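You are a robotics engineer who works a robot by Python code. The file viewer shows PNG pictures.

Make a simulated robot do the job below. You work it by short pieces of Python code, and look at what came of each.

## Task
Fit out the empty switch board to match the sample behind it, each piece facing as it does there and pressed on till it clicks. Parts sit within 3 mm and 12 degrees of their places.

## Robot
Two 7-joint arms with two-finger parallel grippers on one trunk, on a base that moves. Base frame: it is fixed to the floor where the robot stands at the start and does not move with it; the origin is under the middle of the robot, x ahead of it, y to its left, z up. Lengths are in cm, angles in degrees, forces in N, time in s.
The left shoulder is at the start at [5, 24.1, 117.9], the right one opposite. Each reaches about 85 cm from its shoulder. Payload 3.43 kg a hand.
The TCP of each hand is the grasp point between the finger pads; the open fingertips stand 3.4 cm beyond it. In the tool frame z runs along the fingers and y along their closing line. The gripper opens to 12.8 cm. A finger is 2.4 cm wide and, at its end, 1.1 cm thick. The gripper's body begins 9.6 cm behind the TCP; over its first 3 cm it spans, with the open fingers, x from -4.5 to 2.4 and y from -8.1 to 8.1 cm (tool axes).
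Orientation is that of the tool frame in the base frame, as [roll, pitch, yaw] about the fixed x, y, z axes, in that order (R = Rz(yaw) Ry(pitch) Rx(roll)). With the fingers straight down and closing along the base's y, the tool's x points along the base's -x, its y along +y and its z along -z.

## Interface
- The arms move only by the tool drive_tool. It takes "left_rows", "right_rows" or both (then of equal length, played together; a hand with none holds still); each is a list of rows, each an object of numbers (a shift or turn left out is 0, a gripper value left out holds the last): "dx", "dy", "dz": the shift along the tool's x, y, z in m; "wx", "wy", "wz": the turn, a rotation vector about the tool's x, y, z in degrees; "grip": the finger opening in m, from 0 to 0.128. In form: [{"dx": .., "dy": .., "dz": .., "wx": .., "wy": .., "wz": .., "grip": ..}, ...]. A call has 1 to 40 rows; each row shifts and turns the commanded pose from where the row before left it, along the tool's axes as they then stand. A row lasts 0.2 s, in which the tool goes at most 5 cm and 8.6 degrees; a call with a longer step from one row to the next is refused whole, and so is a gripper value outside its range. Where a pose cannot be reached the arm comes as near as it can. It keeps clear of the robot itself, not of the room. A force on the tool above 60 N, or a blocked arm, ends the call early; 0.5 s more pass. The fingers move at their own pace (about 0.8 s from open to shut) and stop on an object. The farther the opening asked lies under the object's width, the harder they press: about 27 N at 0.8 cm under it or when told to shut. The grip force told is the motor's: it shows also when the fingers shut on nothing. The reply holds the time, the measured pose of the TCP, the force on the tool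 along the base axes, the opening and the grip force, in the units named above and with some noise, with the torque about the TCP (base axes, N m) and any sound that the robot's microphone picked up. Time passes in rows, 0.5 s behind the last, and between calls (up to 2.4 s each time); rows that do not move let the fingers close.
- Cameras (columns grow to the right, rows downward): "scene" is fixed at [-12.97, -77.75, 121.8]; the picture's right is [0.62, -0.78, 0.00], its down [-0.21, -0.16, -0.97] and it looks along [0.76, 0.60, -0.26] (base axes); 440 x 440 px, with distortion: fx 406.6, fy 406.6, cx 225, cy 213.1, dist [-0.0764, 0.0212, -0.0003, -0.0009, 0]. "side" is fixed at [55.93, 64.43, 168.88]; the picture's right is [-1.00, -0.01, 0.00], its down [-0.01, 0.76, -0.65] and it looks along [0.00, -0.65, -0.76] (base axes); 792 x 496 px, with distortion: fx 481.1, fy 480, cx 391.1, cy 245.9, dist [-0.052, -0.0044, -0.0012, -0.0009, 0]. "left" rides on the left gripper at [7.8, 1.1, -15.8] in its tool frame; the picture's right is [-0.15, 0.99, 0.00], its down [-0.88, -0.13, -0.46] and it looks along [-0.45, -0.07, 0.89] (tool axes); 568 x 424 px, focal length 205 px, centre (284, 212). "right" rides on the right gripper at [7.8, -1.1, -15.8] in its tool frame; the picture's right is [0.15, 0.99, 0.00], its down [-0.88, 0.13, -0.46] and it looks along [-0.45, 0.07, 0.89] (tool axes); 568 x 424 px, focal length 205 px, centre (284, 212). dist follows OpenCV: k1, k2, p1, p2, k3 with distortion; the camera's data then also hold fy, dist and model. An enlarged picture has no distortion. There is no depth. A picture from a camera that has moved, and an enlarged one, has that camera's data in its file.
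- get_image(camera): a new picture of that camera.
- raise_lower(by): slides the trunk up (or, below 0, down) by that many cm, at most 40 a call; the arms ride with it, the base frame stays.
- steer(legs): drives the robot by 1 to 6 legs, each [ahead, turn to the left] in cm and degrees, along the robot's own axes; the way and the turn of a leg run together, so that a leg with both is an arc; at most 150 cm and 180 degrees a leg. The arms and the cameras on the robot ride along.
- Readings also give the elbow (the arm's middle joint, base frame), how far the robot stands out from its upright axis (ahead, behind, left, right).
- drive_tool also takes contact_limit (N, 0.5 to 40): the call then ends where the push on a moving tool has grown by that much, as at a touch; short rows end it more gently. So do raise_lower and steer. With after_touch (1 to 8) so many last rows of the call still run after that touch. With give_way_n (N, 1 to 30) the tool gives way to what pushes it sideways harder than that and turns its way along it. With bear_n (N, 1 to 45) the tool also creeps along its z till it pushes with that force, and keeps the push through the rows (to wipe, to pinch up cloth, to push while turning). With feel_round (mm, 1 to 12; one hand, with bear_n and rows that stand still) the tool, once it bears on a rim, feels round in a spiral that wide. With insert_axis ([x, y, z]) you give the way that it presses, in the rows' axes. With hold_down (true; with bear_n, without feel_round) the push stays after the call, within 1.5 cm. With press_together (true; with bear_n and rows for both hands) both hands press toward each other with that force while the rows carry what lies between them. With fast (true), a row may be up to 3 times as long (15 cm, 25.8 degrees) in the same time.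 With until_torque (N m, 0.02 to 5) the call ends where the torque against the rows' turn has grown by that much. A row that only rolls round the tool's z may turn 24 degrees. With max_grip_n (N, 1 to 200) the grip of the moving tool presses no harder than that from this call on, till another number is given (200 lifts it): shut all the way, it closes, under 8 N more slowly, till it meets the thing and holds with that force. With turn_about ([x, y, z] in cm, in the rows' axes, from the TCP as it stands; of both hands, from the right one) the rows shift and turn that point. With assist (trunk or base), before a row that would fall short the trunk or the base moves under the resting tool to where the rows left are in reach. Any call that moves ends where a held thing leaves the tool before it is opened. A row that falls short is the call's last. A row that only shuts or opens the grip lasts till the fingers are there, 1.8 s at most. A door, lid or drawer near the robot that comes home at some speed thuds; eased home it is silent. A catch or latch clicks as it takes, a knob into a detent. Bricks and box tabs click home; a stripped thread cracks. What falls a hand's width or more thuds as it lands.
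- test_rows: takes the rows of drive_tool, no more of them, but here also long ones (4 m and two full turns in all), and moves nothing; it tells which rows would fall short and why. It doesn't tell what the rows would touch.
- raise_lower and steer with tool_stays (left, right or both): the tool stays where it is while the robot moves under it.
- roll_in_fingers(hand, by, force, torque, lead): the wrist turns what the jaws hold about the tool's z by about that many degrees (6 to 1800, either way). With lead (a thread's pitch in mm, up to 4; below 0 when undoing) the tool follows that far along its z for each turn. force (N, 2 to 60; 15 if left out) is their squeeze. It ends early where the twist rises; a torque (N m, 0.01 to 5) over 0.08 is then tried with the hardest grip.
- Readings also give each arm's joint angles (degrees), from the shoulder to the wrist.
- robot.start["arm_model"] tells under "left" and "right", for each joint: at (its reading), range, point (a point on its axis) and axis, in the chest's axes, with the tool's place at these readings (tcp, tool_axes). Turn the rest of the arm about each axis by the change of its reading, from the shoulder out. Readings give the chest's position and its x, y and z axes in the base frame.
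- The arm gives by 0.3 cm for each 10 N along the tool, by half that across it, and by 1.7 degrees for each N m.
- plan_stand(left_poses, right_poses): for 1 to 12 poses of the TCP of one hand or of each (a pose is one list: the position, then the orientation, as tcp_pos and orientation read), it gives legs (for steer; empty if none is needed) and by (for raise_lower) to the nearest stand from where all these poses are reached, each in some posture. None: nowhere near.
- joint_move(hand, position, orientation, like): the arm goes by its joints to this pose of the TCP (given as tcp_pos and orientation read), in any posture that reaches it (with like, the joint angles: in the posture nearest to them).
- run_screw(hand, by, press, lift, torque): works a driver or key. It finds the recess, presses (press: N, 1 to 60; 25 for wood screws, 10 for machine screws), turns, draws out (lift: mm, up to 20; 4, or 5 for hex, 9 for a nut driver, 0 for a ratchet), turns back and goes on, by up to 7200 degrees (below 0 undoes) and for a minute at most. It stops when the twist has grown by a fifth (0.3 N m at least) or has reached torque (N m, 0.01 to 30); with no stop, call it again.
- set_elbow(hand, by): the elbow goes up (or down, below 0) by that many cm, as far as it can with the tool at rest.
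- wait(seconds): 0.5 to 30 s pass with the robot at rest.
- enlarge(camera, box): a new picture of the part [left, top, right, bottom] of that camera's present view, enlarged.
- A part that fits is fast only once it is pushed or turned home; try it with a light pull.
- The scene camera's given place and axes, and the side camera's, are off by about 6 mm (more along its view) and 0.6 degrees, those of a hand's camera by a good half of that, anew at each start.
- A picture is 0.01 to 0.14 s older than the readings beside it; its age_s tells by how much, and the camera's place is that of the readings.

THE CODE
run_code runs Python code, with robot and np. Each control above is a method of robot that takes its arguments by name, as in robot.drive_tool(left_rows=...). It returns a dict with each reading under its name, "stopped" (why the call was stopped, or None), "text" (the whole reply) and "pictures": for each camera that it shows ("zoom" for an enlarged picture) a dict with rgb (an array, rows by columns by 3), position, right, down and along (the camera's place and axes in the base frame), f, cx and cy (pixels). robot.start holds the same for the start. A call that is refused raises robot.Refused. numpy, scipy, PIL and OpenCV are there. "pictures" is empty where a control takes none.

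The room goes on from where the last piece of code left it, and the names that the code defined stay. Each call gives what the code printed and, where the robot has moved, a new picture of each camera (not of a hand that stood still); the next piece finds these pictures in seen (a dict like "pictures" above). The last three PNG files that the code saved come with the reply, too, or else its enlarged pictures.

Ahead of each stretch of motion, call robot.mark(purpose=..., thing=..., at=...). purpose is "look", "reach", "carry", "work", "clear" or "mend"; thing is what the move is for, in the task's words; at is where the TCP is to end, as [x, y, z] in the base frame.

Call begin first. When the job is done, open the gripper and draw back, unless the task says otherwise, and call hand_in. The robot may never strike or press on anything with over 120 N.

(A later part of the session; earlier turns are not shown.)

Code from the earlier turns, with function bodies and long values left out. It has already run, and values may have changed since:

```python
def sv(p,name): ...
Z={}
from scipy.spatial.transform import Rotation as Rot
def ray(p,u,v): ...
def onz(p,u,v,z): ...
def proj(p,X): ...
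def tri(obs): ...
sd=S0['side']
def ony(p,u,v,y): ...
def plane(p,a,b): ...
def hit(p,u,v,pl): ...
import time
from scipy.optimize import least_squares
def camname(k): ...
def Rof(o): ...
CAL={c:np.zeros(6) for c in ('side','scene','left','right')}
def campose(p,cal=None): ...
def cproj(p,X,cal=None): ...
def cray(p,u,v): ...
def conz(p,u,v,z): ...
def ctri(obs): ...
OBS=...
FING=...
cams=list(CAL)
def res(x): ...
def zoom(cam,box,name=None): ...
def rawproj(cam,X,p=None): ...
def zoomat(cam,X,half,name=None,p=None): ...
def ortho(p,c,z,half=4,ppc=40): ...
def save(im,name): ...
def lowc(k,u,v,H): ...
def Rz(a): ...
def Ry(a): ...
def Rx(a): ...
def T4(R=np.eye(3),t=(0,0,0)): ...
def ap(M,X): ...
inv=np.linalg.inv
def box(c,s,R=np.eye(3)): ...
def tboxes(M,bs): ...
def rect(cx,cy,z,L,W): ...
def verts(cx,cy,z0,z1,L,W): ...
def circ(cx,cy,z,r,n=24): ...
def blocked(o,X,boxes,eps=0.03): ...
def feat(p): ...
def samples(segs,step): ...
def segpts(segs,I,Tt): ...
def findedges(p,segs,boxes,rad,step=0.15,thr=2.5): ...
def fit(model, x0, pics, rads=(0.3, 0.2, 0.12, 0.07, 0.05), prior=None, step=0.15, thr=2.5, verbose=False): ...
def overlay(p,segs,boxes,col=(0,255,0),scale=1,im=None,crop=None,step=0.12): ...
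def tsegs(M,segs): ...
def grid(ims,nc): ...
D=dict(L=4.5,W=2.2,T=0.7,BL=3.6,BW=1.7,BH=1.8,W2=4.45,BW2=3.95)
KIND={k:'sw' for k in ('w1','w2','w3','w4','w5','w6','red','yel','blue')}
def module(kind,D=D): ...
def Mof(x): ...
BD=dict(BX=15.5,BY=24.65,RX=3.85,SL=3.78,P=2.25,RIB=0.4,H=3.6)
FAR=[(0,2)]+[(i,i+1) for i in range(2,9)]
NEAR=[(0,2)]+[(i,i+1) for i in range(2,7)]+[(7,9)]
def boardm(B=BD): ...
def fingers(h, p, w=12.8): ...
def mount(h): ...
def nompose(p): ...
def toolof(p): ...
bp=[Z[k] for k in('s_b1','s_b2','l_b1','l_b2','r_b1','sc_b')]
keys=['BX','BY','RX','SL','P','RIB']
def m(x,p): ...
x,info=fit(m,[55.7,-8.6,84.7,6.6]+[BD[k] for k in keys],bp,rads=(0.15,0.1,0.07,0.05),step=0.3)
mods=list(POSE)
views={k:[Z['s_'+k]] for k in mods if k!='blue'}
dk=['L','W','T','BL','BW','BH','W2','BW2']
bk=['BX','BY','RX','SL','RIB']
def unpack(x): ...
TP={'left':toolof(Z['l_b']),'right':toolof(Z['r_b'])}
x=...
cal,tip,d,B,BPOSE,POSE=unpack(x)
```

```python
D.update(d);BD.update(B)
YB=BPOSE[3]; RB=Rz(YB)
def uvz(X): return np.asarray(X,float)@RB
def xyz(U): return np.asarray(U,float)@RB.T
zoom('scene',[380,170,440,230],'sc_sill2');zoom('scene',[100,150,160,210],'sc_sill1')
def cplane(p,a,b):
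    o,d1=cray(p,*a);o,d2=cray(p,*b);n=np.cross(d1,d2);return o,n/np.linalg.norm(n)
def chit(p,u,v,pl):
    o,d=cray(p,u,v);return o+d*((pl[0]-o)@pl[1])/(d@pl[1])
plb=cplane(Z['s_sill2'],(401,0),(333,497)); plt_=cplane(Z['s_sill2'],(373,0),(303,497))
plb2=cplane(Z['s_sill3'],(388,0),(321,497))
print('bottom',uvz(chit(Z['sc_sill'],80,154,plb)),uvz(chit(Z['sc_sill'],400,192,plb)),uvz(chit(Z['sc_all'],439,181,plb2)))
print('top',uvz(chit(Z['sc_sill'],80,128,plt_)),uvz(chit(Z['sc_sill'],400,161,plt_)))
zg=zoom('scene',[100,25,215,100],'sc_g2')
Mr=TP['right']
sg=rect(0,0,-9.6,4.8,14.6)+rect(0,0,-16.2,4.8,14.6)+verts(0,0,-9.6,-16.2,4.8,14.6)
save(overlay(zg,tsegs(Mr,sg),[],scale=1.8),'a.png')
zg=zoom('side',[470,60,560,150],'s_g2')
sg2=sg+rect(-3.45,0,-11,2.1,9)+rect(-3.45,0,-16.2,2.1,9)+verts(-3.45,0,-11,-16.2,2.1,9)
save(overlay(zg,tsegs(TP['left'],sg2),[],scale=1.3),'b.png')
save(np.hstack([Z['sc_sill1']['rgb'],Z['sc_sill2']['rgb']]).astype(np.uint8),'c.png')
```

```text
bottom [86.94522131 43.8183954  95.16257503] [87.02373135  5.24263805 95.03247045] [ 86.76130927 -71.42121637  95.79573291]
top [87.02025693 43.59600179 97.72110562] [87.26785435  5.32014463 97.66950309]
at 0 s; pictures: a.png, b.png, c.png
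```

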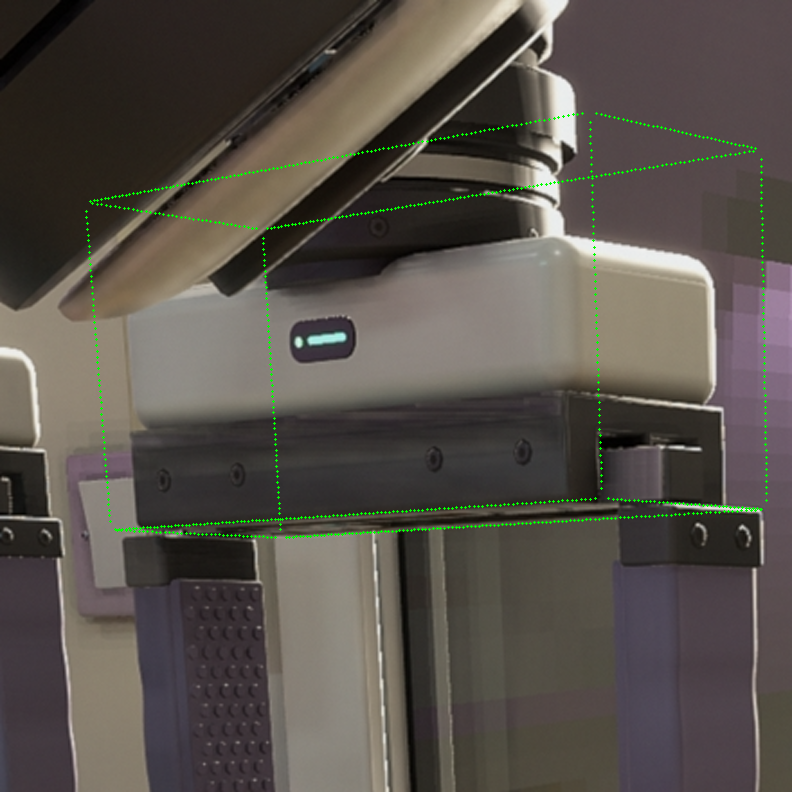

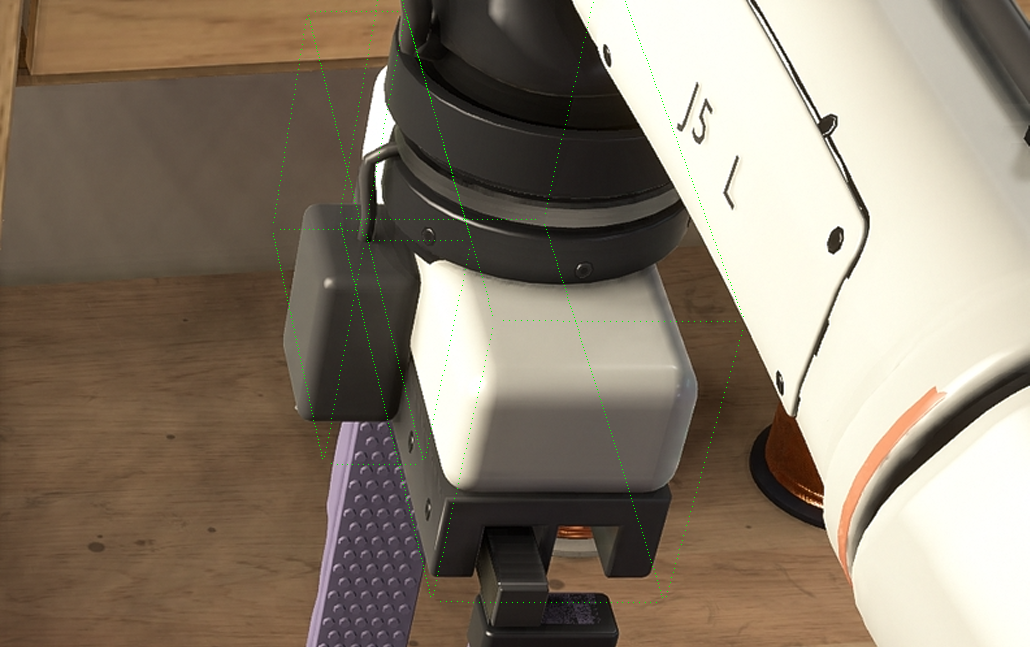

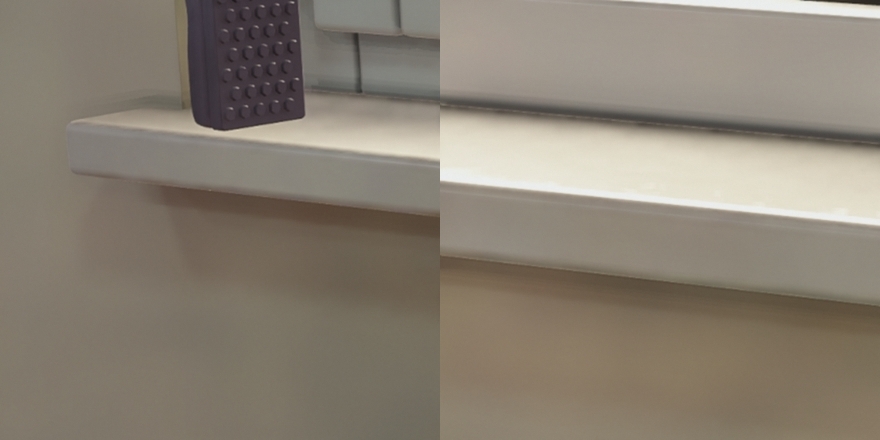

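```python
print('bench corner',uvz(ctri([('s_sill',512,467),('sc_legs',85,238)])[0]))
for y in (12,13,14,15):
    o,dd=cray(Z['s_legs'],337,305);a=o+dd*(y-o[1])/dd[1];o,dd=cray(Z['s_legs'],314,178);b=o+dd*(-y-o[1])/dd[1];print(y,a.round(1),b.round(1))
print('green leg',onz(sd,760,345,0),onz(sd,770,250,0))
print('board',uvz(BPOSE[:3]))
def drive(legs,n=20):
    x=y=h=0;out=[]
    for s,t in legs:
        for i in range(n):
            h+=np.radians(t)/n/2;x+=s/n*np.cos(h);y+=s/n*np.sin(h);h+=np.radians(t)/n/2;out.append((x,y,np.degrees(h)))
    return np.array(out)
goal=xyz([19.5,-15,0])
s=least_squares(lambda q:drive([(q[0],-q[1]),(q[0],q[1]+YB)])[-1,:2]-goal[:2],[14,60]);q=s.x;legs=[[round(q[0],1),round(-q[1],1)],[round(q[0],1),round(q[1]+YB,1)]];print(goal,legs)
for x,y,h in drive(legs)[15::3]:
    print(round(h),[round(uvz(np.r_[x,y,0]+Rz(h)@np.array(k))[0],1) for k in([19.5,18,0],[19.5,-18,0],[10,25,0])])
```

```text
bench corner [43.13640634 35.22854593 79.83      ]
12 [18.8 12.  51.3] [ 18.5 -12.   52. ]
13 [19.5 13.  53.5] [ 18.  -13.   50.5]
14 [20.2 14.  55.8] [ 17.5 -14.   48.9]
15 [20.9 15.  58. ] [ 17.1 -15.   47.4]
green leg [-93.79298023 -28.92912655   0.        ] [-124.58764475  -79.98001273    0.        ]
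board [ 54.52497915 -14.78847539  84.72718057]
[ 21.01864588 -12.78540283   0.        ] [[np.float64(13.1), np.float64(-65.7)], [np.float64(13.1), np.float64(72.0)]]
-53 [np.float64(34.0), np.float64(3.2), np.float64(35.1)]
-62 [np.float64(33.3), np.float64(-0.3), np.float64(36.3)]
-58 [np.float64(34.7), np.float64(2.1), np.float64(37.0)]
-48 [np.float64(37.1), np.float64(8.0), np.float64(37.2)]
-37 [np.float64(38.9), np.float64(14.3), np.float64(36.8)]
-26 [np.float64(40.1), np.float64(20.8), np.float64(35.8)]
-15 [np.float64(40.5), np.float64(27.2), np.float64(34.2)]
-4 [np.float64(40.1), np.float64(33.4), np.float64(32.1)]
6 [np.float64(39.0), np.float64(39.1), np.float64(29.5)]
at 0 s; pictures: none, as the robot has not moved
```

```python
LOG=[]
robot.mark(purpose='reach',thing='switch board and its parts',at=[58.0,-8.4,116.5])
r=robot.steer(legs=[[13.1,-65.7],[13.1,72.0]]);LOG.append(r);print(r['text'])
```

```text
t: 9.8
left_tcp_pos: [54.01, -20.31, 116.38]
left_orientation: [180.0, 0.0, 167.6]
left_contact_force: [-0.1, 0.2, 0.5]
left_wrist_torque: [0.01, 0.0, 0.01]
left_grip_width: 12.81
left_grip_force: 0.0
left_joint angles: [124.1, 12.8, -89.6, 90.3, 123.5, -97.4, 79.8]
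left_elbow: [53.71, 9.46, 135.15]
right_tcp_pos: [38.13, -51.45, 115.09]
right_orientation: [180.0, 0.1, 167.7]
right_contact_force: [0.0, -0.1, -0.3]
right_wrist_torque: [0.04, -0.01, 0.01]
right_grip_width: 12.79
right_grip_force: 0.0
right_joint angles: [0.5, 111.7, 33.3, 122.9, -52.5, 103.6, -136.0]
right_elbow: [12.59, -65.24, 130.55]
trunk travel left (down, up): [-35.0, 5.1]
robot x, y, heading: [17.77, -12.31, -12.4]
stands out: [41.7, 28.0, 34.3, 59.7]
chest position: [17.54, -12.47, 117.81]
chest axes: [[0.9767, -0.2145, 0.0], [0.2145, 0.9767, 0.0], [0.0, 0.0, 1.0]]
stops so far: 1
stopped in leg 2: the robot was blocked (the scanner: something stands in the base's way); the commanded pose is now the measured one
at 10 s; pictures: scene, right, left, side
```

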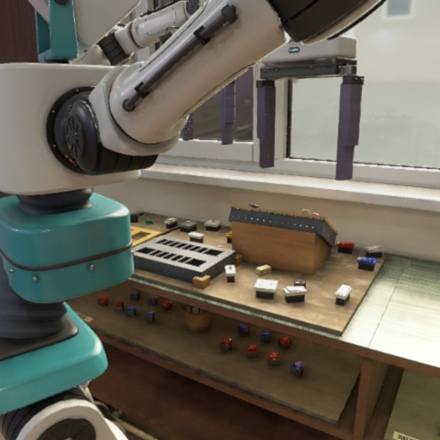

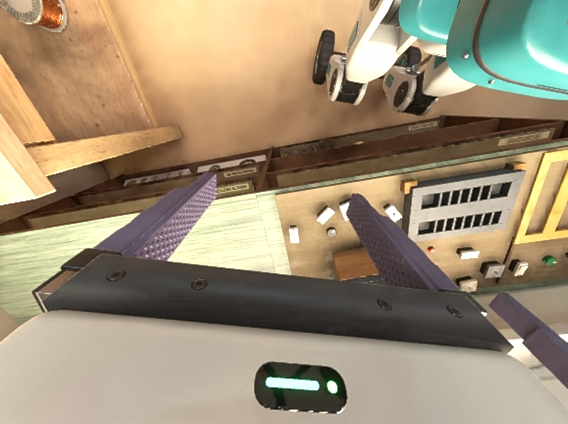

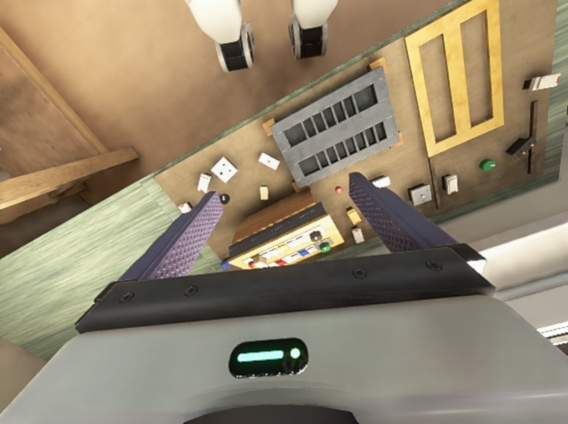

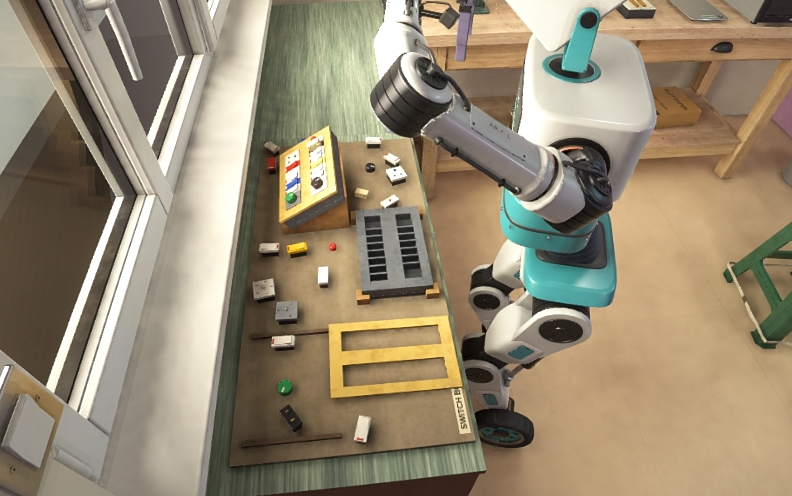

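```python
def cur(cam):
    p=dict(robot.get_image(camera=cam)['pictures'][cam]);p['cam']=cam;return p
def zoompts(cam,X,name=None,pad=6,p=None):
    p=p or cur(cam); uv=rawproj(cam,np.array(X).reshape(-1,3),p);H,W=p['rgb'].shape[:2]
    a=uv.min(0)-pad;b=uv.max(0)+pad;c=(a+b)/2;hh=max((b-a)[1]/2,(b-a)[0]/2*H/W,H/12);hh=min(hh,H/2);hw=hh*W/H
    c=np.clip(c,[hw,hh],[W-hw,H-hh])
    return zoom(cam,[c[0]-hw,c[1]-hh,c[0]+hw,c[1]+hh],name)
bsg=tsegs(Mof(BPOSE),boardm()[0])
SETS=[]  # (hand, [(thing,picture)...])
def takeset(h,things):
    p=cur(h);out=[]
    for k in things:
        sg=tsegs(Mof(BPOSE),boardm()[0]) if k=='board' else tsegs(Mof(POSE[k]),module(KIND[k])[0])
        out.append((k,zoompts(h,sg,p=p)))
    SETS.append((h,out));return out
o1=takeset('left',['board','sock','w2','ind','reg','dim','w5','fh','w6','yel','w4'])
o2=takeset('right',['board','w1','w2','ind','blank','dim','w5','yel'])
ims=[]
for k,p in o1[1:]+o2[1:]:
    sg,bx=module(KIND[k]);M=Mof(POSE[k]);ims.append(overlay(p,tsegs(M,sg),tboxes(M,bx)+fingers(0,p),scale=2,crop=200))
save(grid(ims,6),'a.png')
sv(zoom('left',[220,190,350,280],'l_smp'),'b.png')
sv(zoom('side',[370,0,500,90],'s_cam'),'c.png')
```

```text
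Traceback (most recent call last):
  File "code23", line 21, in <module>
    sg,bx=module(KIND[k]);M=Mof(POSE[k]);ims.append(overlay(p,tsegs(M,sg),tboxes(M,bx)+fingers(0,p),scale=2,crop=200))
                                                    ~~~~~~~^^^^^^^^^^^^^^^^^^^^^^^^^^^^^^^^^^^^^^^^^^^^^^^^^^^^^^^^^^
ValueError: zero-size array to reduction operation minimum which has no identity
at 10 s; pictures: 112_zoom.png, 113_zoom.png, 114_zoom.png
```

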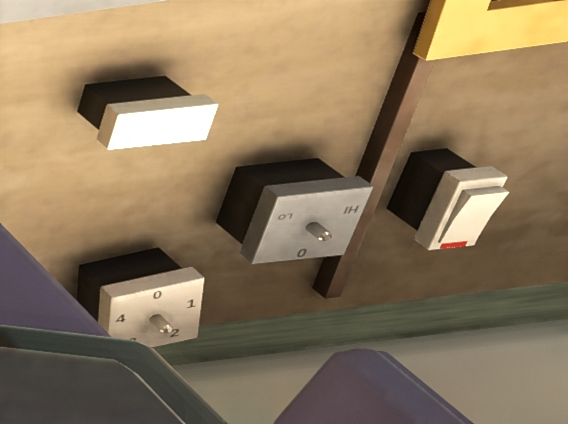

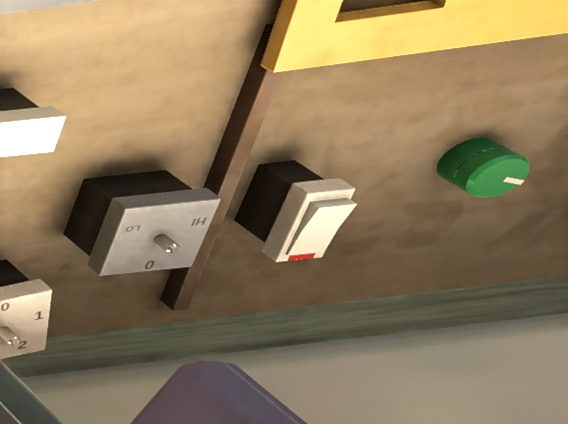

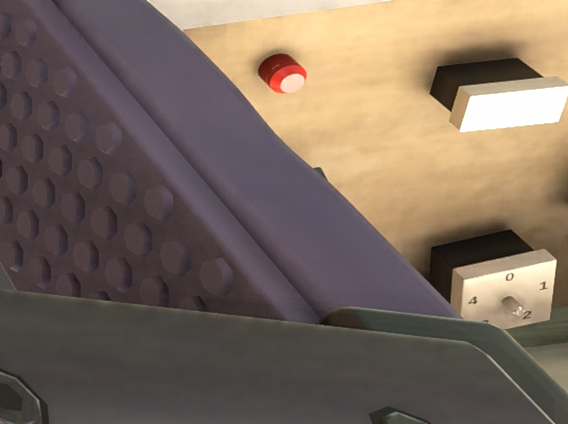

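```python
o2.pop()
ims=[]
for k,p in o1[1:]+o2[1:]:
    sg,bx=module(KIND[k]);M=Mof(POSE[k]);ims.append(overlay(p,tsegs(M,sg),tboxes(M,bx),scale=2,crop=200))
save(grid(ims,6),'a.png')
sv(zoom('left',[220,190,350,280],'l_smp'),'b.png')
sv(zoom('side',[370,0,500,90],'s_cam'),'c.png')
```

```text
at 10 s; pictures: a.png, b.png, c.png
```

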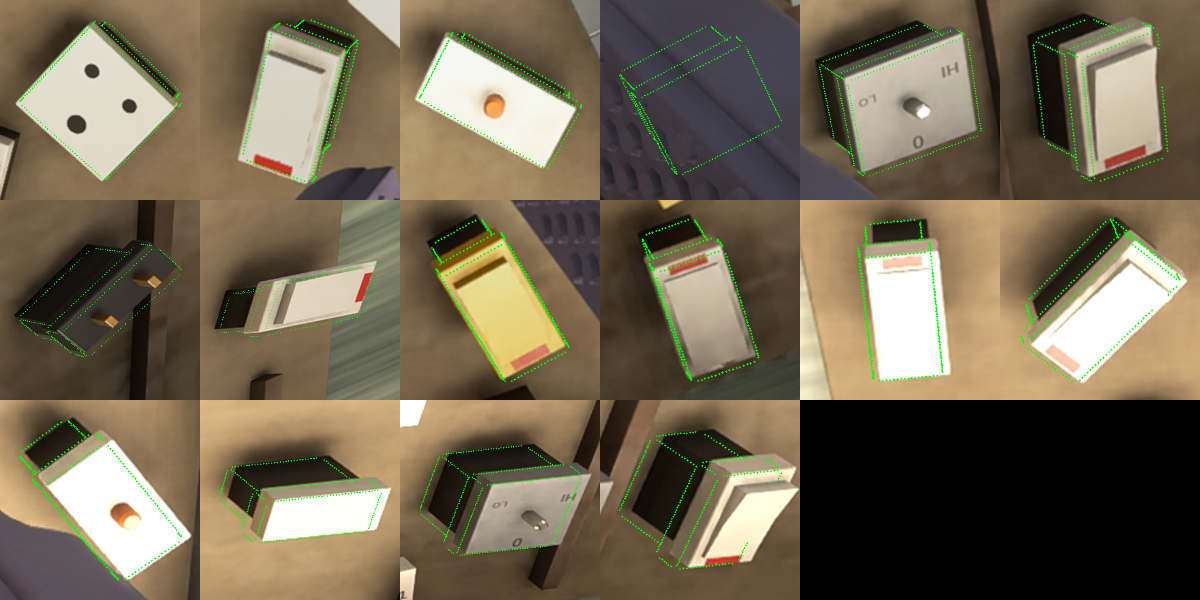

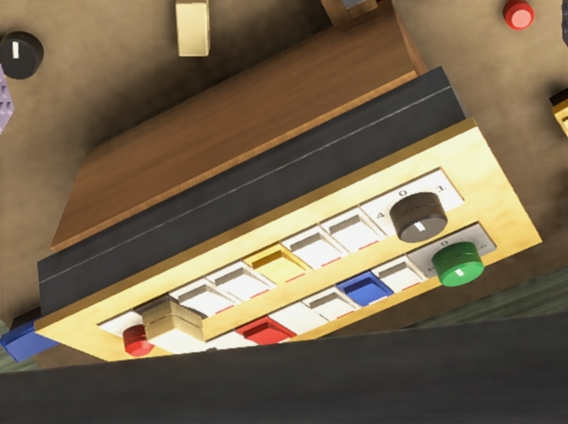

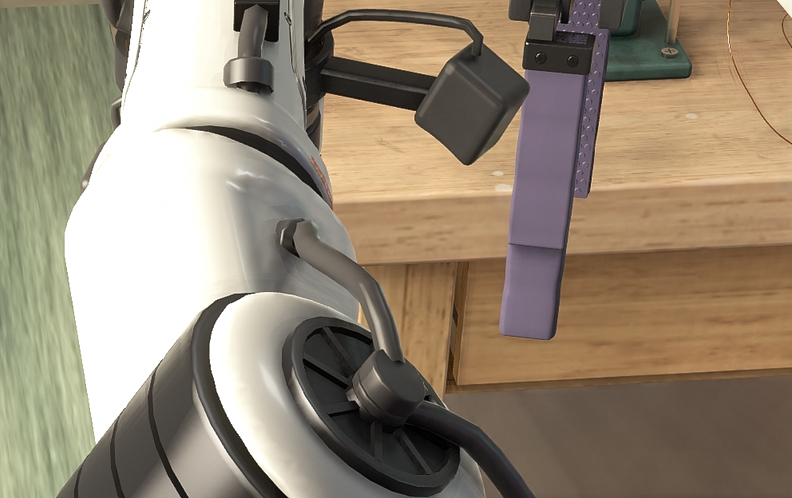

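```python
robot.mark(purpose='reach',thing='switch board and its parts',at=[57.8,-8.4,116.5])
r=robot.steer(legs=[[3.2,18.7]]);LOG.append(r);print(r['text'])
print(uvz(r['chest position']))
```

```text
t: 12.1
left_tcp_pos: [54.19, -19.81, 116.49]
left_orientation: [179.9, 0.0, 168.3]
left_contact_force: [0.1, -0.3, -0.1]
left_wrist_torque: [0.02, -0.02, -0.03]
left_grip_width: 12.81
left_grip_force: 0.0
left_joint angles: [124.1, 12.8, -89.6, 90.3, 123.5, -97.4, 79.8]
left_elbow: [53.28, 9.76, 135.28]
right_tcp_pos: [38.74, -51.2, 115.06]
right_orientation: [179.9, 0.0, 168.4]
right_contact_force: [0.1, 0.4, -0.4]
right_wrist_torque: [0.01, 0.0, 0.01]
right_grip_width: 12.79
right_grip_force: 0.0
right_joint angles: [0.5, 111.7, 33.3, 122.9, -52.5, 103.6, -136.0]
right_elbow: [13.55, -65.37, 130.36]
trunk travel left (down, up): [-35.0, 5.1]
robot x, y, heading: [18.04, -12.78, -12.1]
stands out: [41.7, 28.0, 34.3, 59.7]
chest position: [17.66, -12.47, 117.97]
chest axes: [[0.9791, -0.2033, 0.0], [0.2033, 0.9791, 0.0], [0.0, 0.0, 1.0]]
stops so far: 2
stopped in leg 1: the robot was blocked (the scanner: something stands in the base's way); the commanded pose is now the measured one
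[ 16.19573574 -14.3204275  117.97      ]
at 12 s; pictures: scene, right, left, side
```

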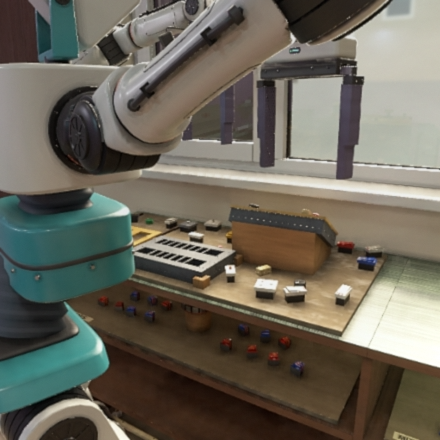

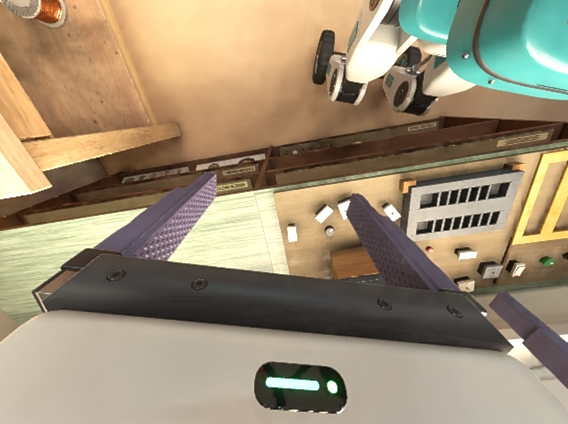

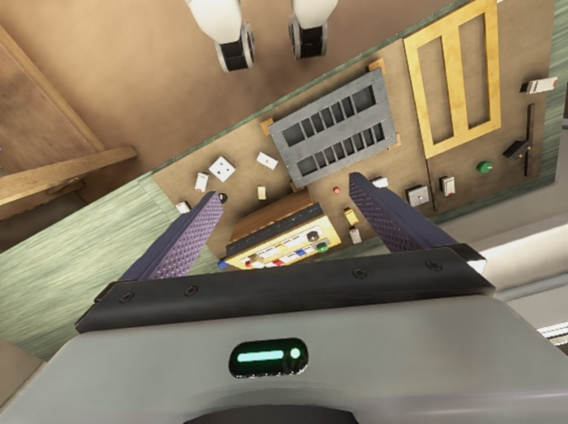

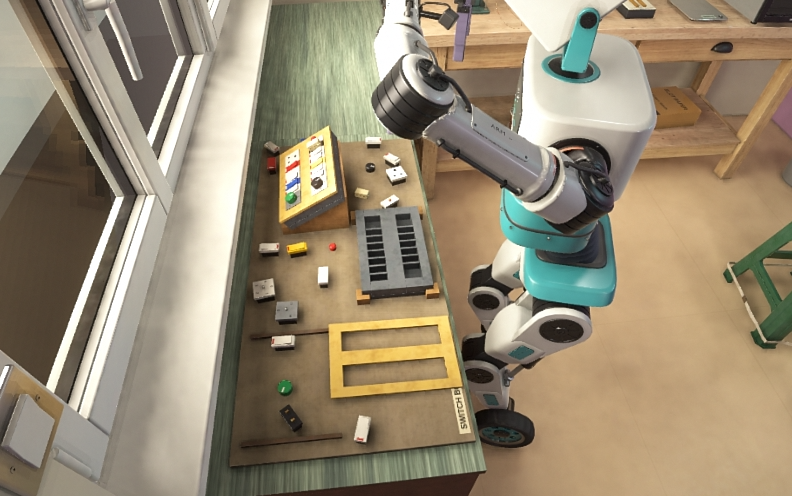

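```python
robot.mark(purpose='reach',thing='switch board and its parts',at=[57.8,-8.0,116.5])
r=robot.steer(legs=[[0,18.0],[3.0,0]]);LOG.append(r);print(r['text'])
print(uvz(r['chest position']))
```

```text
t: 15.2
left_tcp_pos: [54.64, -8.36, 116.51]
left_orientation: [180.0, 0.1, -174.0]
left_contact_force: [0.4, -0.3, -0.7]
left_wrist_torque: [-0.04, 0.0, 0.0]
left_grip_width: 12.81
left_grip_force: 0.1
left_joint angles: [124.1, 12.8, -89.5, 90.3, 123.5, -97.4, 79.8]
left_elbow: [44.75, 19.74, 134.94]
right_tcp_pos: [49.47, -42.87, 115.03]
right_orientation: [-180.0, 0.0, -173.9]
right_contact_force: [-0.3, -0.3, 0.1]
right_wrist_torque: [0.0, 0.02, 0.0]
right_grip_width: 12.79
right_grip_force: 0.1
right_joint angles: [0.6, 111.7, 33.4, 123.0, -52.4, 103.6, -135.9]
right_elbow: [29.68, -63.94, 130.28]
trunk travel left (down, up): [-35.0, 5.1]
robot x, y, heading: [17.64, -12.42, 6.0]
stands out: [41.8, 28.0, 34.3, 59.7]
chest position: [17.67, -12.47, 117.98]
chest axes: [[0.9943, 0.1067, 0.0], [-0.1067, 0.9943, 0.0], [0.0, 0.0, 1.0]]
stops so far: 3
stopped in leg 2: the robot was blocked (the scanner: something stands in the base's way); the commanded pose is now the measured one
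[ 16.20567617 -14.32151737 117.98      ]
at 15 s; pictures: scene, right, left, side
```

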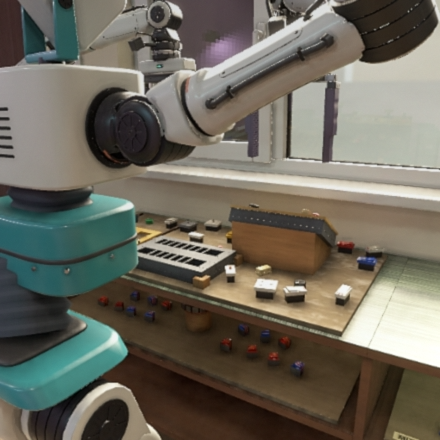

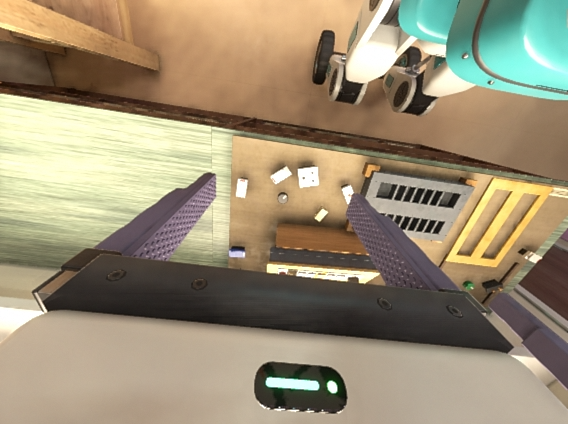

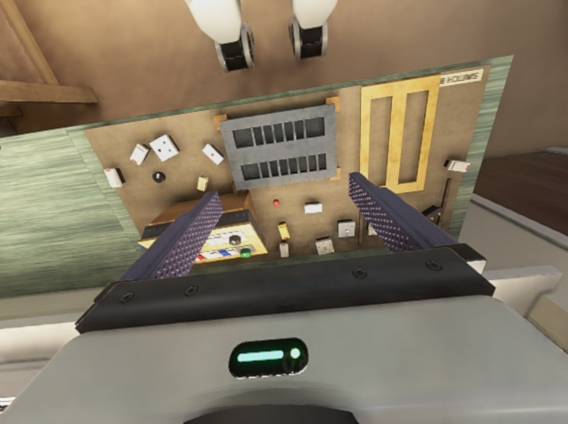

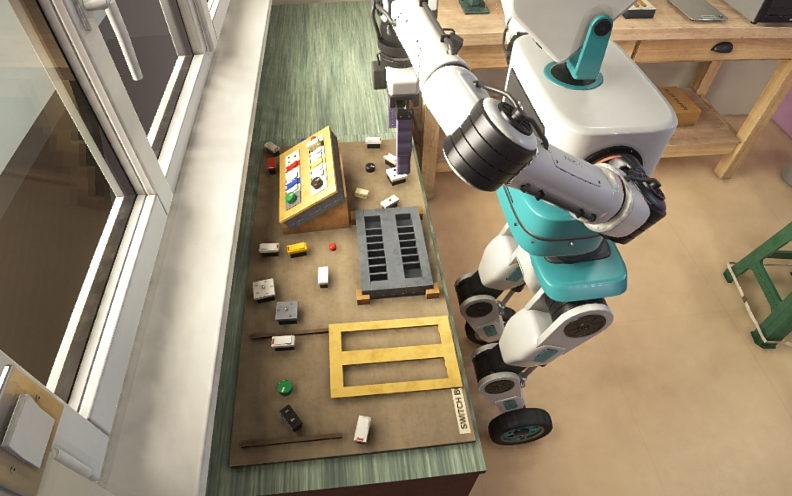

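```python
o3=takeset('left',['board','sock','w2','w1','ind','reg','dim','blank','w6','yel','w4'])
o4=takeset('right',['board','w1','w2','sock','blue'])
SETS.insert(0,('left',[('board',Z['l_b1']),('board',Z['l_b2']),('w1',Z['l_p1']),('w2',Z['l_p1']),('blank',Z['l_p2'])]))
SETS.insert(1,('right',[('board',Z['r_b1']),('w1',Z['r_p1']),('w2',Z['r_p1']),('sock',Z['r_p2']),('ind',Z['r_p2'])]))
FIX=[('board',Z[k]) for k in('s_b1','s_b2','sc_b')]+[(k,p) for k in mods for p in views[k] if p['cam'] in('side','scene')]
# allow each set of hand pictures a small error of the reading (pose noise)
def campose(p,cal=None):
    c=(cal or CAL)[p['cam']]
    if 'R0' not in p:
        R=np.stack([p['right'],p['down'],p['along']],1).astype(float);U,_,Vt=np.linalg.svd(R);p['R0']=U@Vt
    R=p['R0'];o=np.array(p['position'],float)
    if 'dn' in p: R=Rot.from_rotvec(np.radians(p['dn'][3:])).as_matrix()@R;o=o+p['dn'][:3]
    return o+R@c[:3],R@Rot.from_rotvec(np.radians(c[3:])).as_matrix()
def bigfit(rads=(0.35,0.2,0.1,0.06),nfev=8):
    global BPOSE,POSE
    ns=len(SETS)
    x=np.r_[np.concatenate([CAL[c] for c in cams]),1.19,3.4,6.41,[D[k] for k in dk],[BD[k] for k in bk],BPOSE,POSE['w1'][2],np.concatenate([POSE[k][[0,1,3]] for k in mods]),np.concatenate([s_[1][0][1].get('dn',np.zeros(6)) for s_ in SETS])]
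    def setdn(y):
        for j,(h,L) in enumerate(SETS):
            for k,p in L:p['dn']=y[len(y)-6*ns+6*j:][:6].copy()
    for rad in rads:
        cal,tip,d,B,bp_,po=unpack(x);setdn(x)
        for c in cams: CAL[c]=cal[c].copy()
        allb=tboxes(Mof(bp_),boardm(B)[1])
        for k in mods: allb+=tboxes(Mof(po[k]),module(KIND[k],d)[1])
        E=[]
        for k,p in FIX+[a for h,L in SETS for a in L]:
            sg=tsegs(Mof(po[k]),module(KIND[k],d)[0]) if k!='board' else tsegs(Mof(bp_),boardm(B)[0])
            hand=p['cam'] in('left','right')
            e=findedges(p,sg,allb+(fingers(p['cam'],p) if hand else []),(rad if hand else min(rad,0.1)) if k!='board' else min(rad,0.2),0.4 if k!='board' else 0.9)
            if e is not None and len(e['I']):E.append((k,p,e))
        def f(y):
            cal,tip,d,B,bp_,po=unpack(y);setdn(y);r=[];ms={kk:module(kk,d)[0] for kk in set(KIND.values())}
            S={k:tsegs(Mof(po[k]),ms[KIND[k]]) for k in mods};S['board']=tsegs(Mof(bp_),boardm(B)[0])
            for k,p,e in E:
                X,_=segpts(S[k],e['I'],e['T']);r.append(((cproj(p,X,cal)-e['q'])*e['n']).sum(1)*e['w'])
            for h,k,sx,sy,u,v in FING: r.append((cproj(Z[k],ap(TP[h],[sx*tip[0],sy*tip[2],tip[1]]),cal)-[u,v])/(1.2 if k[0] in 'lr' else 4))
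            for c in cams:
                s_=np.array([.4,.4,.8,.4,.4,.4]) if c in('side','scene') else np.array([.22,.22,.45,.22,.22,.22])
                r+=[cal[c]/s_]
            r.append(np.array([(tip[0]-1.2)/0.1,(tip[1]-3.4)/0.03,(tip[2]-6.4)/0.03]))
            r.append((y[len(y)-6*ns:].reshape(-1,6)/np.array([.1,.1,.1,.05,.05,.05])).ravel())
            return np.concatenate(r)
        s=least_squares(f,x,loss='soft_l1',f_scale=0.7,max_nfev=nfev,x_scale='jac');x=s.x;print(rad,np.median(np.abs(s.fun)))
    cal,tip,d,B,BPOSE,POSE=unpack(x);setdn(x);D.update(d);BD.update(B)
    for c in cams: CAL[c]=cal[c].copy();print(c,cal[c].round(2))
    print(tip.round(2),{k:float(round(v,3)) for k,v in d.items()},{k:float(round(v,3)) for k,v in B.items()},BPOSE.round(2))
    print(x[len(x)-6*ns:].reshape(-1,6).round(2))
    for k in mods:print(k,POSE[k].round(2))
    print([(k,(cproj(Z[k],ap(TP[h],[sx*tip[0],sy*tip[2],tip[1]]))-[u,v]).round(1).tolist()) for h,k,sx,sy,u,v in FING])
t0=time.time();bigfit();print(time.time()-t0)
```

```text
0.35 0.24290389398727097
0.2 0.21008042678512714
0.1 0.1953759657737562
0.06 0.18807984892633606
side [ 0.05 -0.3  -0.08 -0.08  0.21  0.1 ]
scene [-0.45  0.6  -0.34 -0.11  0.46  0.62]
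left [ 0.02  0.1   0.23 -0.13  0.35 -0.37]
right [-0.07 -0.02  0.84  0.23  0.05 -0.1 ]
[1.18 3.4  6.47] {'L': 4.481, 'W': 2.164, 'T': 0.743, 'BL': 3.767, 'BW': 1.711, 'BH': 1.808, 'W2': 4.419, 'BW2': 3.965} {'BX': 15.585, 'BY': 24.564, 'RX': 3.803, 'SL': 3.893, 'P': 2.25, 'RIB': 0.409, 'H': 3.6} [55.82 -8.78 84.75  6.25]
[[ 0.05 -0.12 -0.02 -0.02  0.11  0.12]
 [ 0.02  0.12  0.01  0.02 -0.02  0.09]
 [-0.   -0.01 -0.02  0.08 -0.03 -0.07]
 [ 0.03 -0.04  0.08  0.    0.   -0.03]
 [-0.12  0.01  0.01 -0.03 -0.03  0.01]
 [-0.11  0.09  0.02 -0.01  0.02 -0.  ]]
w1 [ 61.29 -50.26  83.73 182.65]
w2 [ 55.81 -41.94  83.73 -42.72]
sock [ 54.62 -35.61  83.73 -67.37]
ind [ 56.35 -24.69  83.73  40.66]
w3 [ 90.37 -47.19  83.73 137.86]
red [ 89.16 -39.68  83.73  99.85]
w4 [ 84.63  -8.98  83.73 183.75]
yel [78.04 -8.88 83.73 14.07]
blank [71.14 -0.89 83.73 94.06]
reg [ 83.83   2.9   83.73 194.75]
dim [77.93  8.53 83.73  4.57]
w5 [77.64 15.89 83.73  4.86]
fh [ 74.01  31.51  83.73 -49.75]
w6 [60.95 33.52 83.73 80.27]
blue [ 81.06 -48.38  83.73  98.69]
[('l_f1', [-1.0, -0.1]), ('l_f1', [1.4, -0.4]), ('l_f2', [-0.1, -0.3]), ('l_f2', [0.2, 4.8]), ('r_f1', [0.1, 0.4]), ('r_f1', [-0.0, -0.2]), ('r_f2', [0.2, 0.3]), ('r_f2', [-0.7, -1.2]), ('s_rf', [0.5, -0.1]), ('s_rf', [0.8, 0.5]), ('sc_rf', [-0.6, 1.0]), ('sc_rf', [2.5, 1.6]), ('sc_lf', [-1.3, -6.0]), ('sc_lf', [-0.7, -5.1])]
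33.1269748210907
at 15 s; pictures: 136_zoom.png, 137_zoom.png, 138_zoom.png
```

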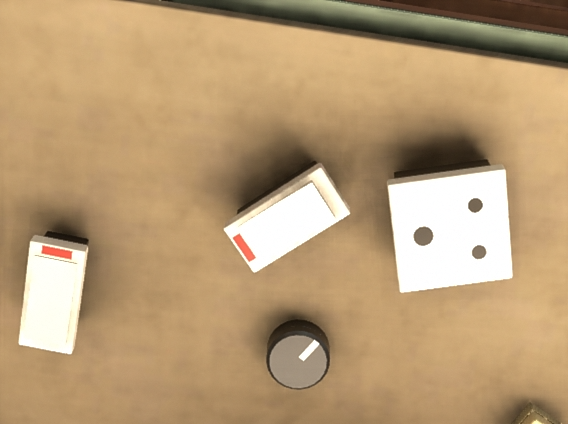

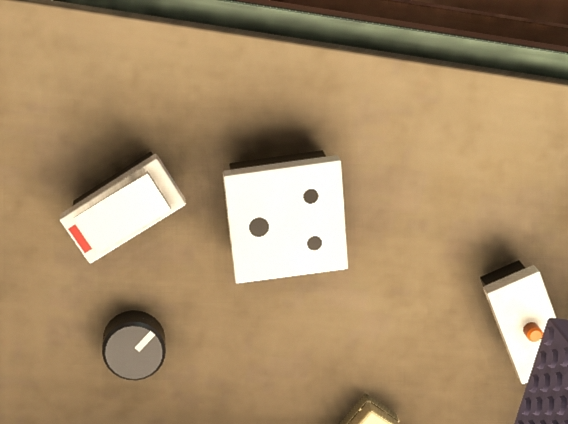

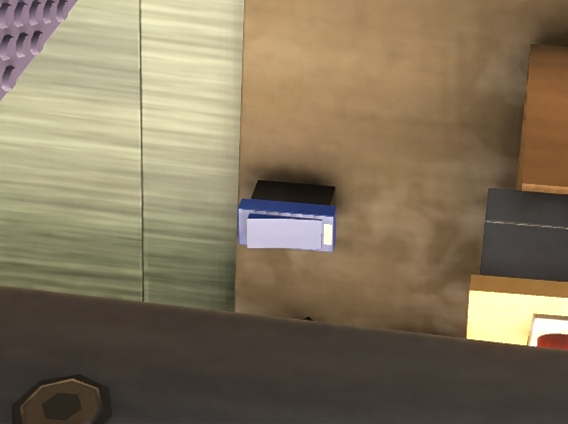

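```python
lib2=r'''
from scipy.interpolate import PchipInterpolator
YB=float(BPOSE[3]);RB=Rz(YB);MB=T4(RB)
FLIP=np.diag([1.,-1,-1])
TIP=3.4
def toolR(psi,tau=0): return Rz(psi)@FLIP@Ry(-tau)
def tippose(tip,psi,tau=0):
    R=toolR(psi,tau);return T4(R,np.asarray(tip,float)-TIP*R[:,2])
def tipof(M): return ap(M,[0,0,TIP])
def psitau(M):
    y=M[:3,1];psi=np.degrees(np.arctan2(y[0],-y[1]));R0=toolR(psi);z=R0.T@M[:3,2]
    return psi,np.degrees(np.arctan2(-z[0],z[2]))
def slotM(row,a,b,yaw,h=None):
    M=Mof(BPOSE)@T4(Rz(yaw),((1 if row=='F' else -1)*3.8,((a+b)/2-4.5)*2.25,D['T'] if h is None else h));return M
def graspT(psi,tau=0,up=0.2,dx=0.):
    # tool pose in the module's frame (origin: middle of the head's top)
    c=np.array([np.cos(np.radians(psi)),np.sin(np.radians(psi)),0])
    return tippose(c*dx+[0,0,-D['T']+up+1.2*abs(np.sin(np.radians(tau)))],psi,tau)
def surf(c,s,st=0.6):
    g=[np.linspace(-a/2,a/2,max(2,int(np.ceil(a/st))+1)) for a in s];X=np.stack(np.meshgrid(*g,indexing='ij'),-1).reshape(-1,3)
    return X[(np.abs(np.abs(X)-np.array(s)/2)<1e-9).any(1)]+c
def handpts(w,h='left'):
    P=[]
    for s in(1,-1):
        P+=[surf((0,s*(w/2+.58),1.6),(2.4,1.16,3.6),0.4),surf((0,s*(w/2+.85),-4.9),(2.6,1.7,9.4),0.8)]
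    P+=[surf((0,0,-12),(4.8,12.8,4.8),1.0),surf((-3.45,0,-13),(2.1,5.2,3.5),1.0),surf((0,0,-21),(7.6,7.6,13),1.9),surf((8.3,1.1 if h=='left' else -1.1,-17),(4,3.4,4),1.2)]
    return np.vstack(P)
def sdist(X,b):
    q=np.abs(ap(inv(b[0]),X))-b[1];return np.linalg.norm(np.maximum(q,0),axis=1)+np.minimum(q.max(1),0)
_e1=np.array([-0.1647,0.9863,0]);_e1/=np.linalg.norm(_e1);_e2=np.array([0.8495,0.1419,-0.5086]);_e2-=_e1*(_e1@_e2);_e2/=np.linalg.norm(_e2)
MS=T4(np.stack([_e2,_e1,np.cross(_e2,_e1)],1),SA)
_a=np.degrees(np.arctan2(-_e1[0],_e1[1]))
STATIC={'sill':tboxes(MB,[box((97,-10,96.7),(20.4,200,3.4))]),'window':tboxes(MB,[box((104,-10,130),(10,200,100))]),
 'mat':tboxes(MB,[box((68,-10,76.17),(50,200,10))]),
 'sample':tboxes(MS,[box((8.1,12.5,-1.9),(16.3,25.2,3.8)),box((8.1,12.5,0.2),(12.2,20.4,0.4)),box((4.3,20.4,1),(2.8,2.8,2)),box((11.9,20.4,1),(2.8,2.8,2)),box((4.3,4.6,1.1),(3.6,4.2,2.2))])+tboxes(T4(Rz(_a),SA),[box((0.6,12.5,-8.5),(5.2,24,11)),box((6,12.5,-11),(15.5,24,6))]),
 'board':tboxes(Mof(BPOSE),[box((0,0,-1.8),(15.6,24.6,3.6))]+[box((a*7.9,b*12.4,-2.6),(2.8,2.8,2)) for a in(1,-1) for b in(1,-1)])}
OBJ={}
def obstacles(skip=()):
    O=dict(STATIC)
    for k,(M,bx) in OBJ.items(): O[k]=tboxes(M,bx)
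    return {k:v for k,v in O.items() if k not in skip}
def clearance(Ms,ws,h,skip=(),held=None,extra=None,lim=2.0):
    O=obstacles(skip);out={}
    if extra:O.update(extra)
    cache={}
    for i,(M,w) in enumerate(zip(Ms,np.broadcast_to(ws,(len(Ms),)))):
        w=round(float(w),1)
        if w not in cache:
            P=handpts(w,h)
            if held is not None:P=np.vstack([P]+[ap(b,surf((0,0,0),hh*2,0.6)) for b,hh in held])
            cache[w]=P
        X=ap(M,cache[w])
        for k,bs in O.items():
            dmin=min(sdist(X,b).min() for b in bs)
            if dmin<lim and dmin<out.get(k,(9,))[0]: out[k]=(round(float(dmin),2),i)
    return out
def shoulder(h,r):
    return np.array(r['chest position'])+Rz(r['robot x, y, heading'][2])@[5,24.12 if h=='left' else -24.12,0]
def reachd(M,h,r): return np.linalg.norm(ap(M,[0,0,-23.6])-shoulder(h,r))
'''
SA=ctri([('s_top',572,6),('sc_r',266,139)])[0];SB=ctri([('s_bot',644,176),('sc_r',37,111)])[0];print(uvz(SA),uvz(SB))
open('lib2.py','w').write(lib2);exec(lib2)
for k in mods: OBJ[k]=(Mof(POSE[k]),module(KIND[k])[1])
FC=[ctri(OBS[n])[0] for n in('f_nm','f_fm','f_np','f_fp')];print(np.array(FC),uvz(np.array(FC)))
OBJ['frame']=(T4(Rz(6),np.mean(FC,0)),[box((0,0,-0.2),(25.2,16.2,1.2))])
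for k,c,s_ in(('kblack',(61.9,-39.3),(2.7,2.7,1.8)),('kgreen',(76.1,25.3),(2.7,2.7,1.8)),('lens',(69.9,-10.3),(1.6,1.6,1.3))): OBJ[k]=(T4(np.eye(3),(*c,81.17+s_[2]/2)),[box((0,0,0),s_)])
OBJ['fuse']=(T4(Rz(-19),(63.7,-28.6,82.1)),[box((0,0,0),(3.4,1.8,1.9))])
r=LOG[-1]
am=robot.start['arm_model']['left'];pt=np.array(am['point']);print(np.linalg.norm(pt[3]-pt[1]),np.linalg.norm(pt[5]-pt[3]))
def show(k,h,psi,tau,w,dx=0):
    M=Mof(POSE[k])@graspT(psi,tau,dx=dx);print(k,h,'psi',round((psitau(M)[0]-YB)%360),'tau',tau,'reach',round(reachd(M,h,r),1),clearance([M],w,h,skip=(k,'mat')))
for tau in(14,18,22):show('reg','left',0,tau,5.6)
for tau in(18,24,28):show('w4','left',0,tau,3.4)
for tau in(-14,-18,-22):show('w4','right',180,tau,3.4)
show('dim','left',90,0,5.6);show('dim','left',180,0,5.6);show('dim','left',180,6,5.6)
show('w5','left',270,0,5.6);show('w5','left',180,6,3.4)
show('yel','right',270,0,5.6);show('yel','left',180,14,3.4);show('yel','right',0,-8,3.4)
show('blank','left',90,0,5.6);show('fh','left',270,0,5.6);show('fh','left',90,0,5.6);show('w6','left',0,0,3.4);show('w6','left',90,0,5.6)
show('sock','right',180,0,5.6);show('w2','right',90,0,5.6);show('w2','right',180,0,3.4);show('w1','right',270,0,5.6);show('ind','right',90,0,5.3)
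show('blue','right',270,0,5.6);show('blue','right',270,-5,5.6)
for tau in(-12,-16):show('red','right',270,tau,5.6)
for tau in(-28,-32,-36):show('w3','right',270,tau,5.6)
```

```text
[ 67.34055786 -48.17621681  95.4       ] [ 66.01878005 -23.16316216  95.27      ]
[[43.87  8.65 81.67]
 [68.93 11.36 82.67]
 [42.26 24.75 81.63]
 [67.22 27.45 82.59]] [[44.5509128   3.82303131 81.67      ]
 [69.7569942   3.78896553 82.67      ]
 [44.70308125 20.00261551 81.63      ]
 [69.80866833 19.96949487 82.59      ]]
31.06520883560901 30.067598839947294
reg left psi 188 tau 14 reach 59.0 {'sill': (1.99, 0), 'dim': (1.2, 0)}
reg left psi 188 tau 18 reach 57.4 {'dim': (1.17, 0)}
reg left psi 188 tau 22 reach 56.0 {'dim': (1.14, 0)}
w4 left psi 177 tau 18 reach 60.8 {'sample': (1.05, 0)}
w4 left psi 177 tau 24 reach 58.6 {'sample': (0.92, 0)}
w4 left psi 177 tau 28 reach 57.2 {'sample': (0.93, 0)}
w4 right psi 357 tau -14 reach 59.8 {'sample': (1.21, 0)}
w4 right psi 357 tau -18 reach 58.2 {'sample': (1.05, 0)}
w4 right psi 357 tau -22 reach 56.7 {'sample': (0.95, 0)}
dim left psi 88 tau 0 reach 58.4 {'sill': (1.94, 0)}
dim left psi 178 tau 0 reach 58.4 {'reg': (1.67, 0)}
dim left psi 178 tau 6 reach 55.7 {'reg': (1.68, 0)}
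w5 left psi 269 tau 0 reach 58.2 {'sill': (1.44, 0)}
w5 left psi 179 tau 6 reach 55.4 {}
yel right psi 278 tau 0 reach 59.9 {'w4': (0.21, 0)}
yel left psi 188 tau 14 reach 56.9 {'sample': (1.54, 0)}
yel right psi 8 tau -8 reach 56.3 {'sample': (1.61, 0)}
blank left psi 178 tau 0 reach 53.2 {}
fh left psi 214 tau 0 reach 57.8 {'kgreen': (1.08, 0)}
fh left psi 34 tau 0 reach 57.8 {'kgreen': (1.08, 0)}
w6 left psi 74 tau 0 reach 46.8 {}
w6 left psi 164 tau 0 reach 46.8 {}
sock right psi 106 tau 0 reach 30.5 {}
w2 right psi 41 tau 0 reach 32.2 {'sock': (-0.04, 0)}
w2 right psi 131 tau 0 reach 32.2 {'sock': (1.77, 0), 'kblack': (1.93, 0)}
w1 right psi 86 tau 0 reach 39.6 {}
ind right psi 124 tau 0 reach 34.1 {'board': (0.42, 0)}
blue right psi 2 tau 0 reach 57.8 {}
blue right psi 2 tau -5 reach 55.6 {}
red right psi 4 tau -12 reach 59.2 {'sample': (0.75, 0), 'w3': (1.22, 0)}
red right psi 4 tau -16 reach 57.5 {'sample': (0.47, 0), 'w3': (1.22, 0)}
w3 right psi 42 tau -28 reach 61.2 {'sill': (0.84, 0), 'red': (1.8, 0)}
w3 right psi 42 tau -32 reach 60.8 {'sill': (1.49, 0), 'red': (1.89, 0)}
w3 right psi 42 tau -36 reach 60.5 {'red': (1.98, 0)}
at 15 s; pictures: none, as the robot has not moved
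```

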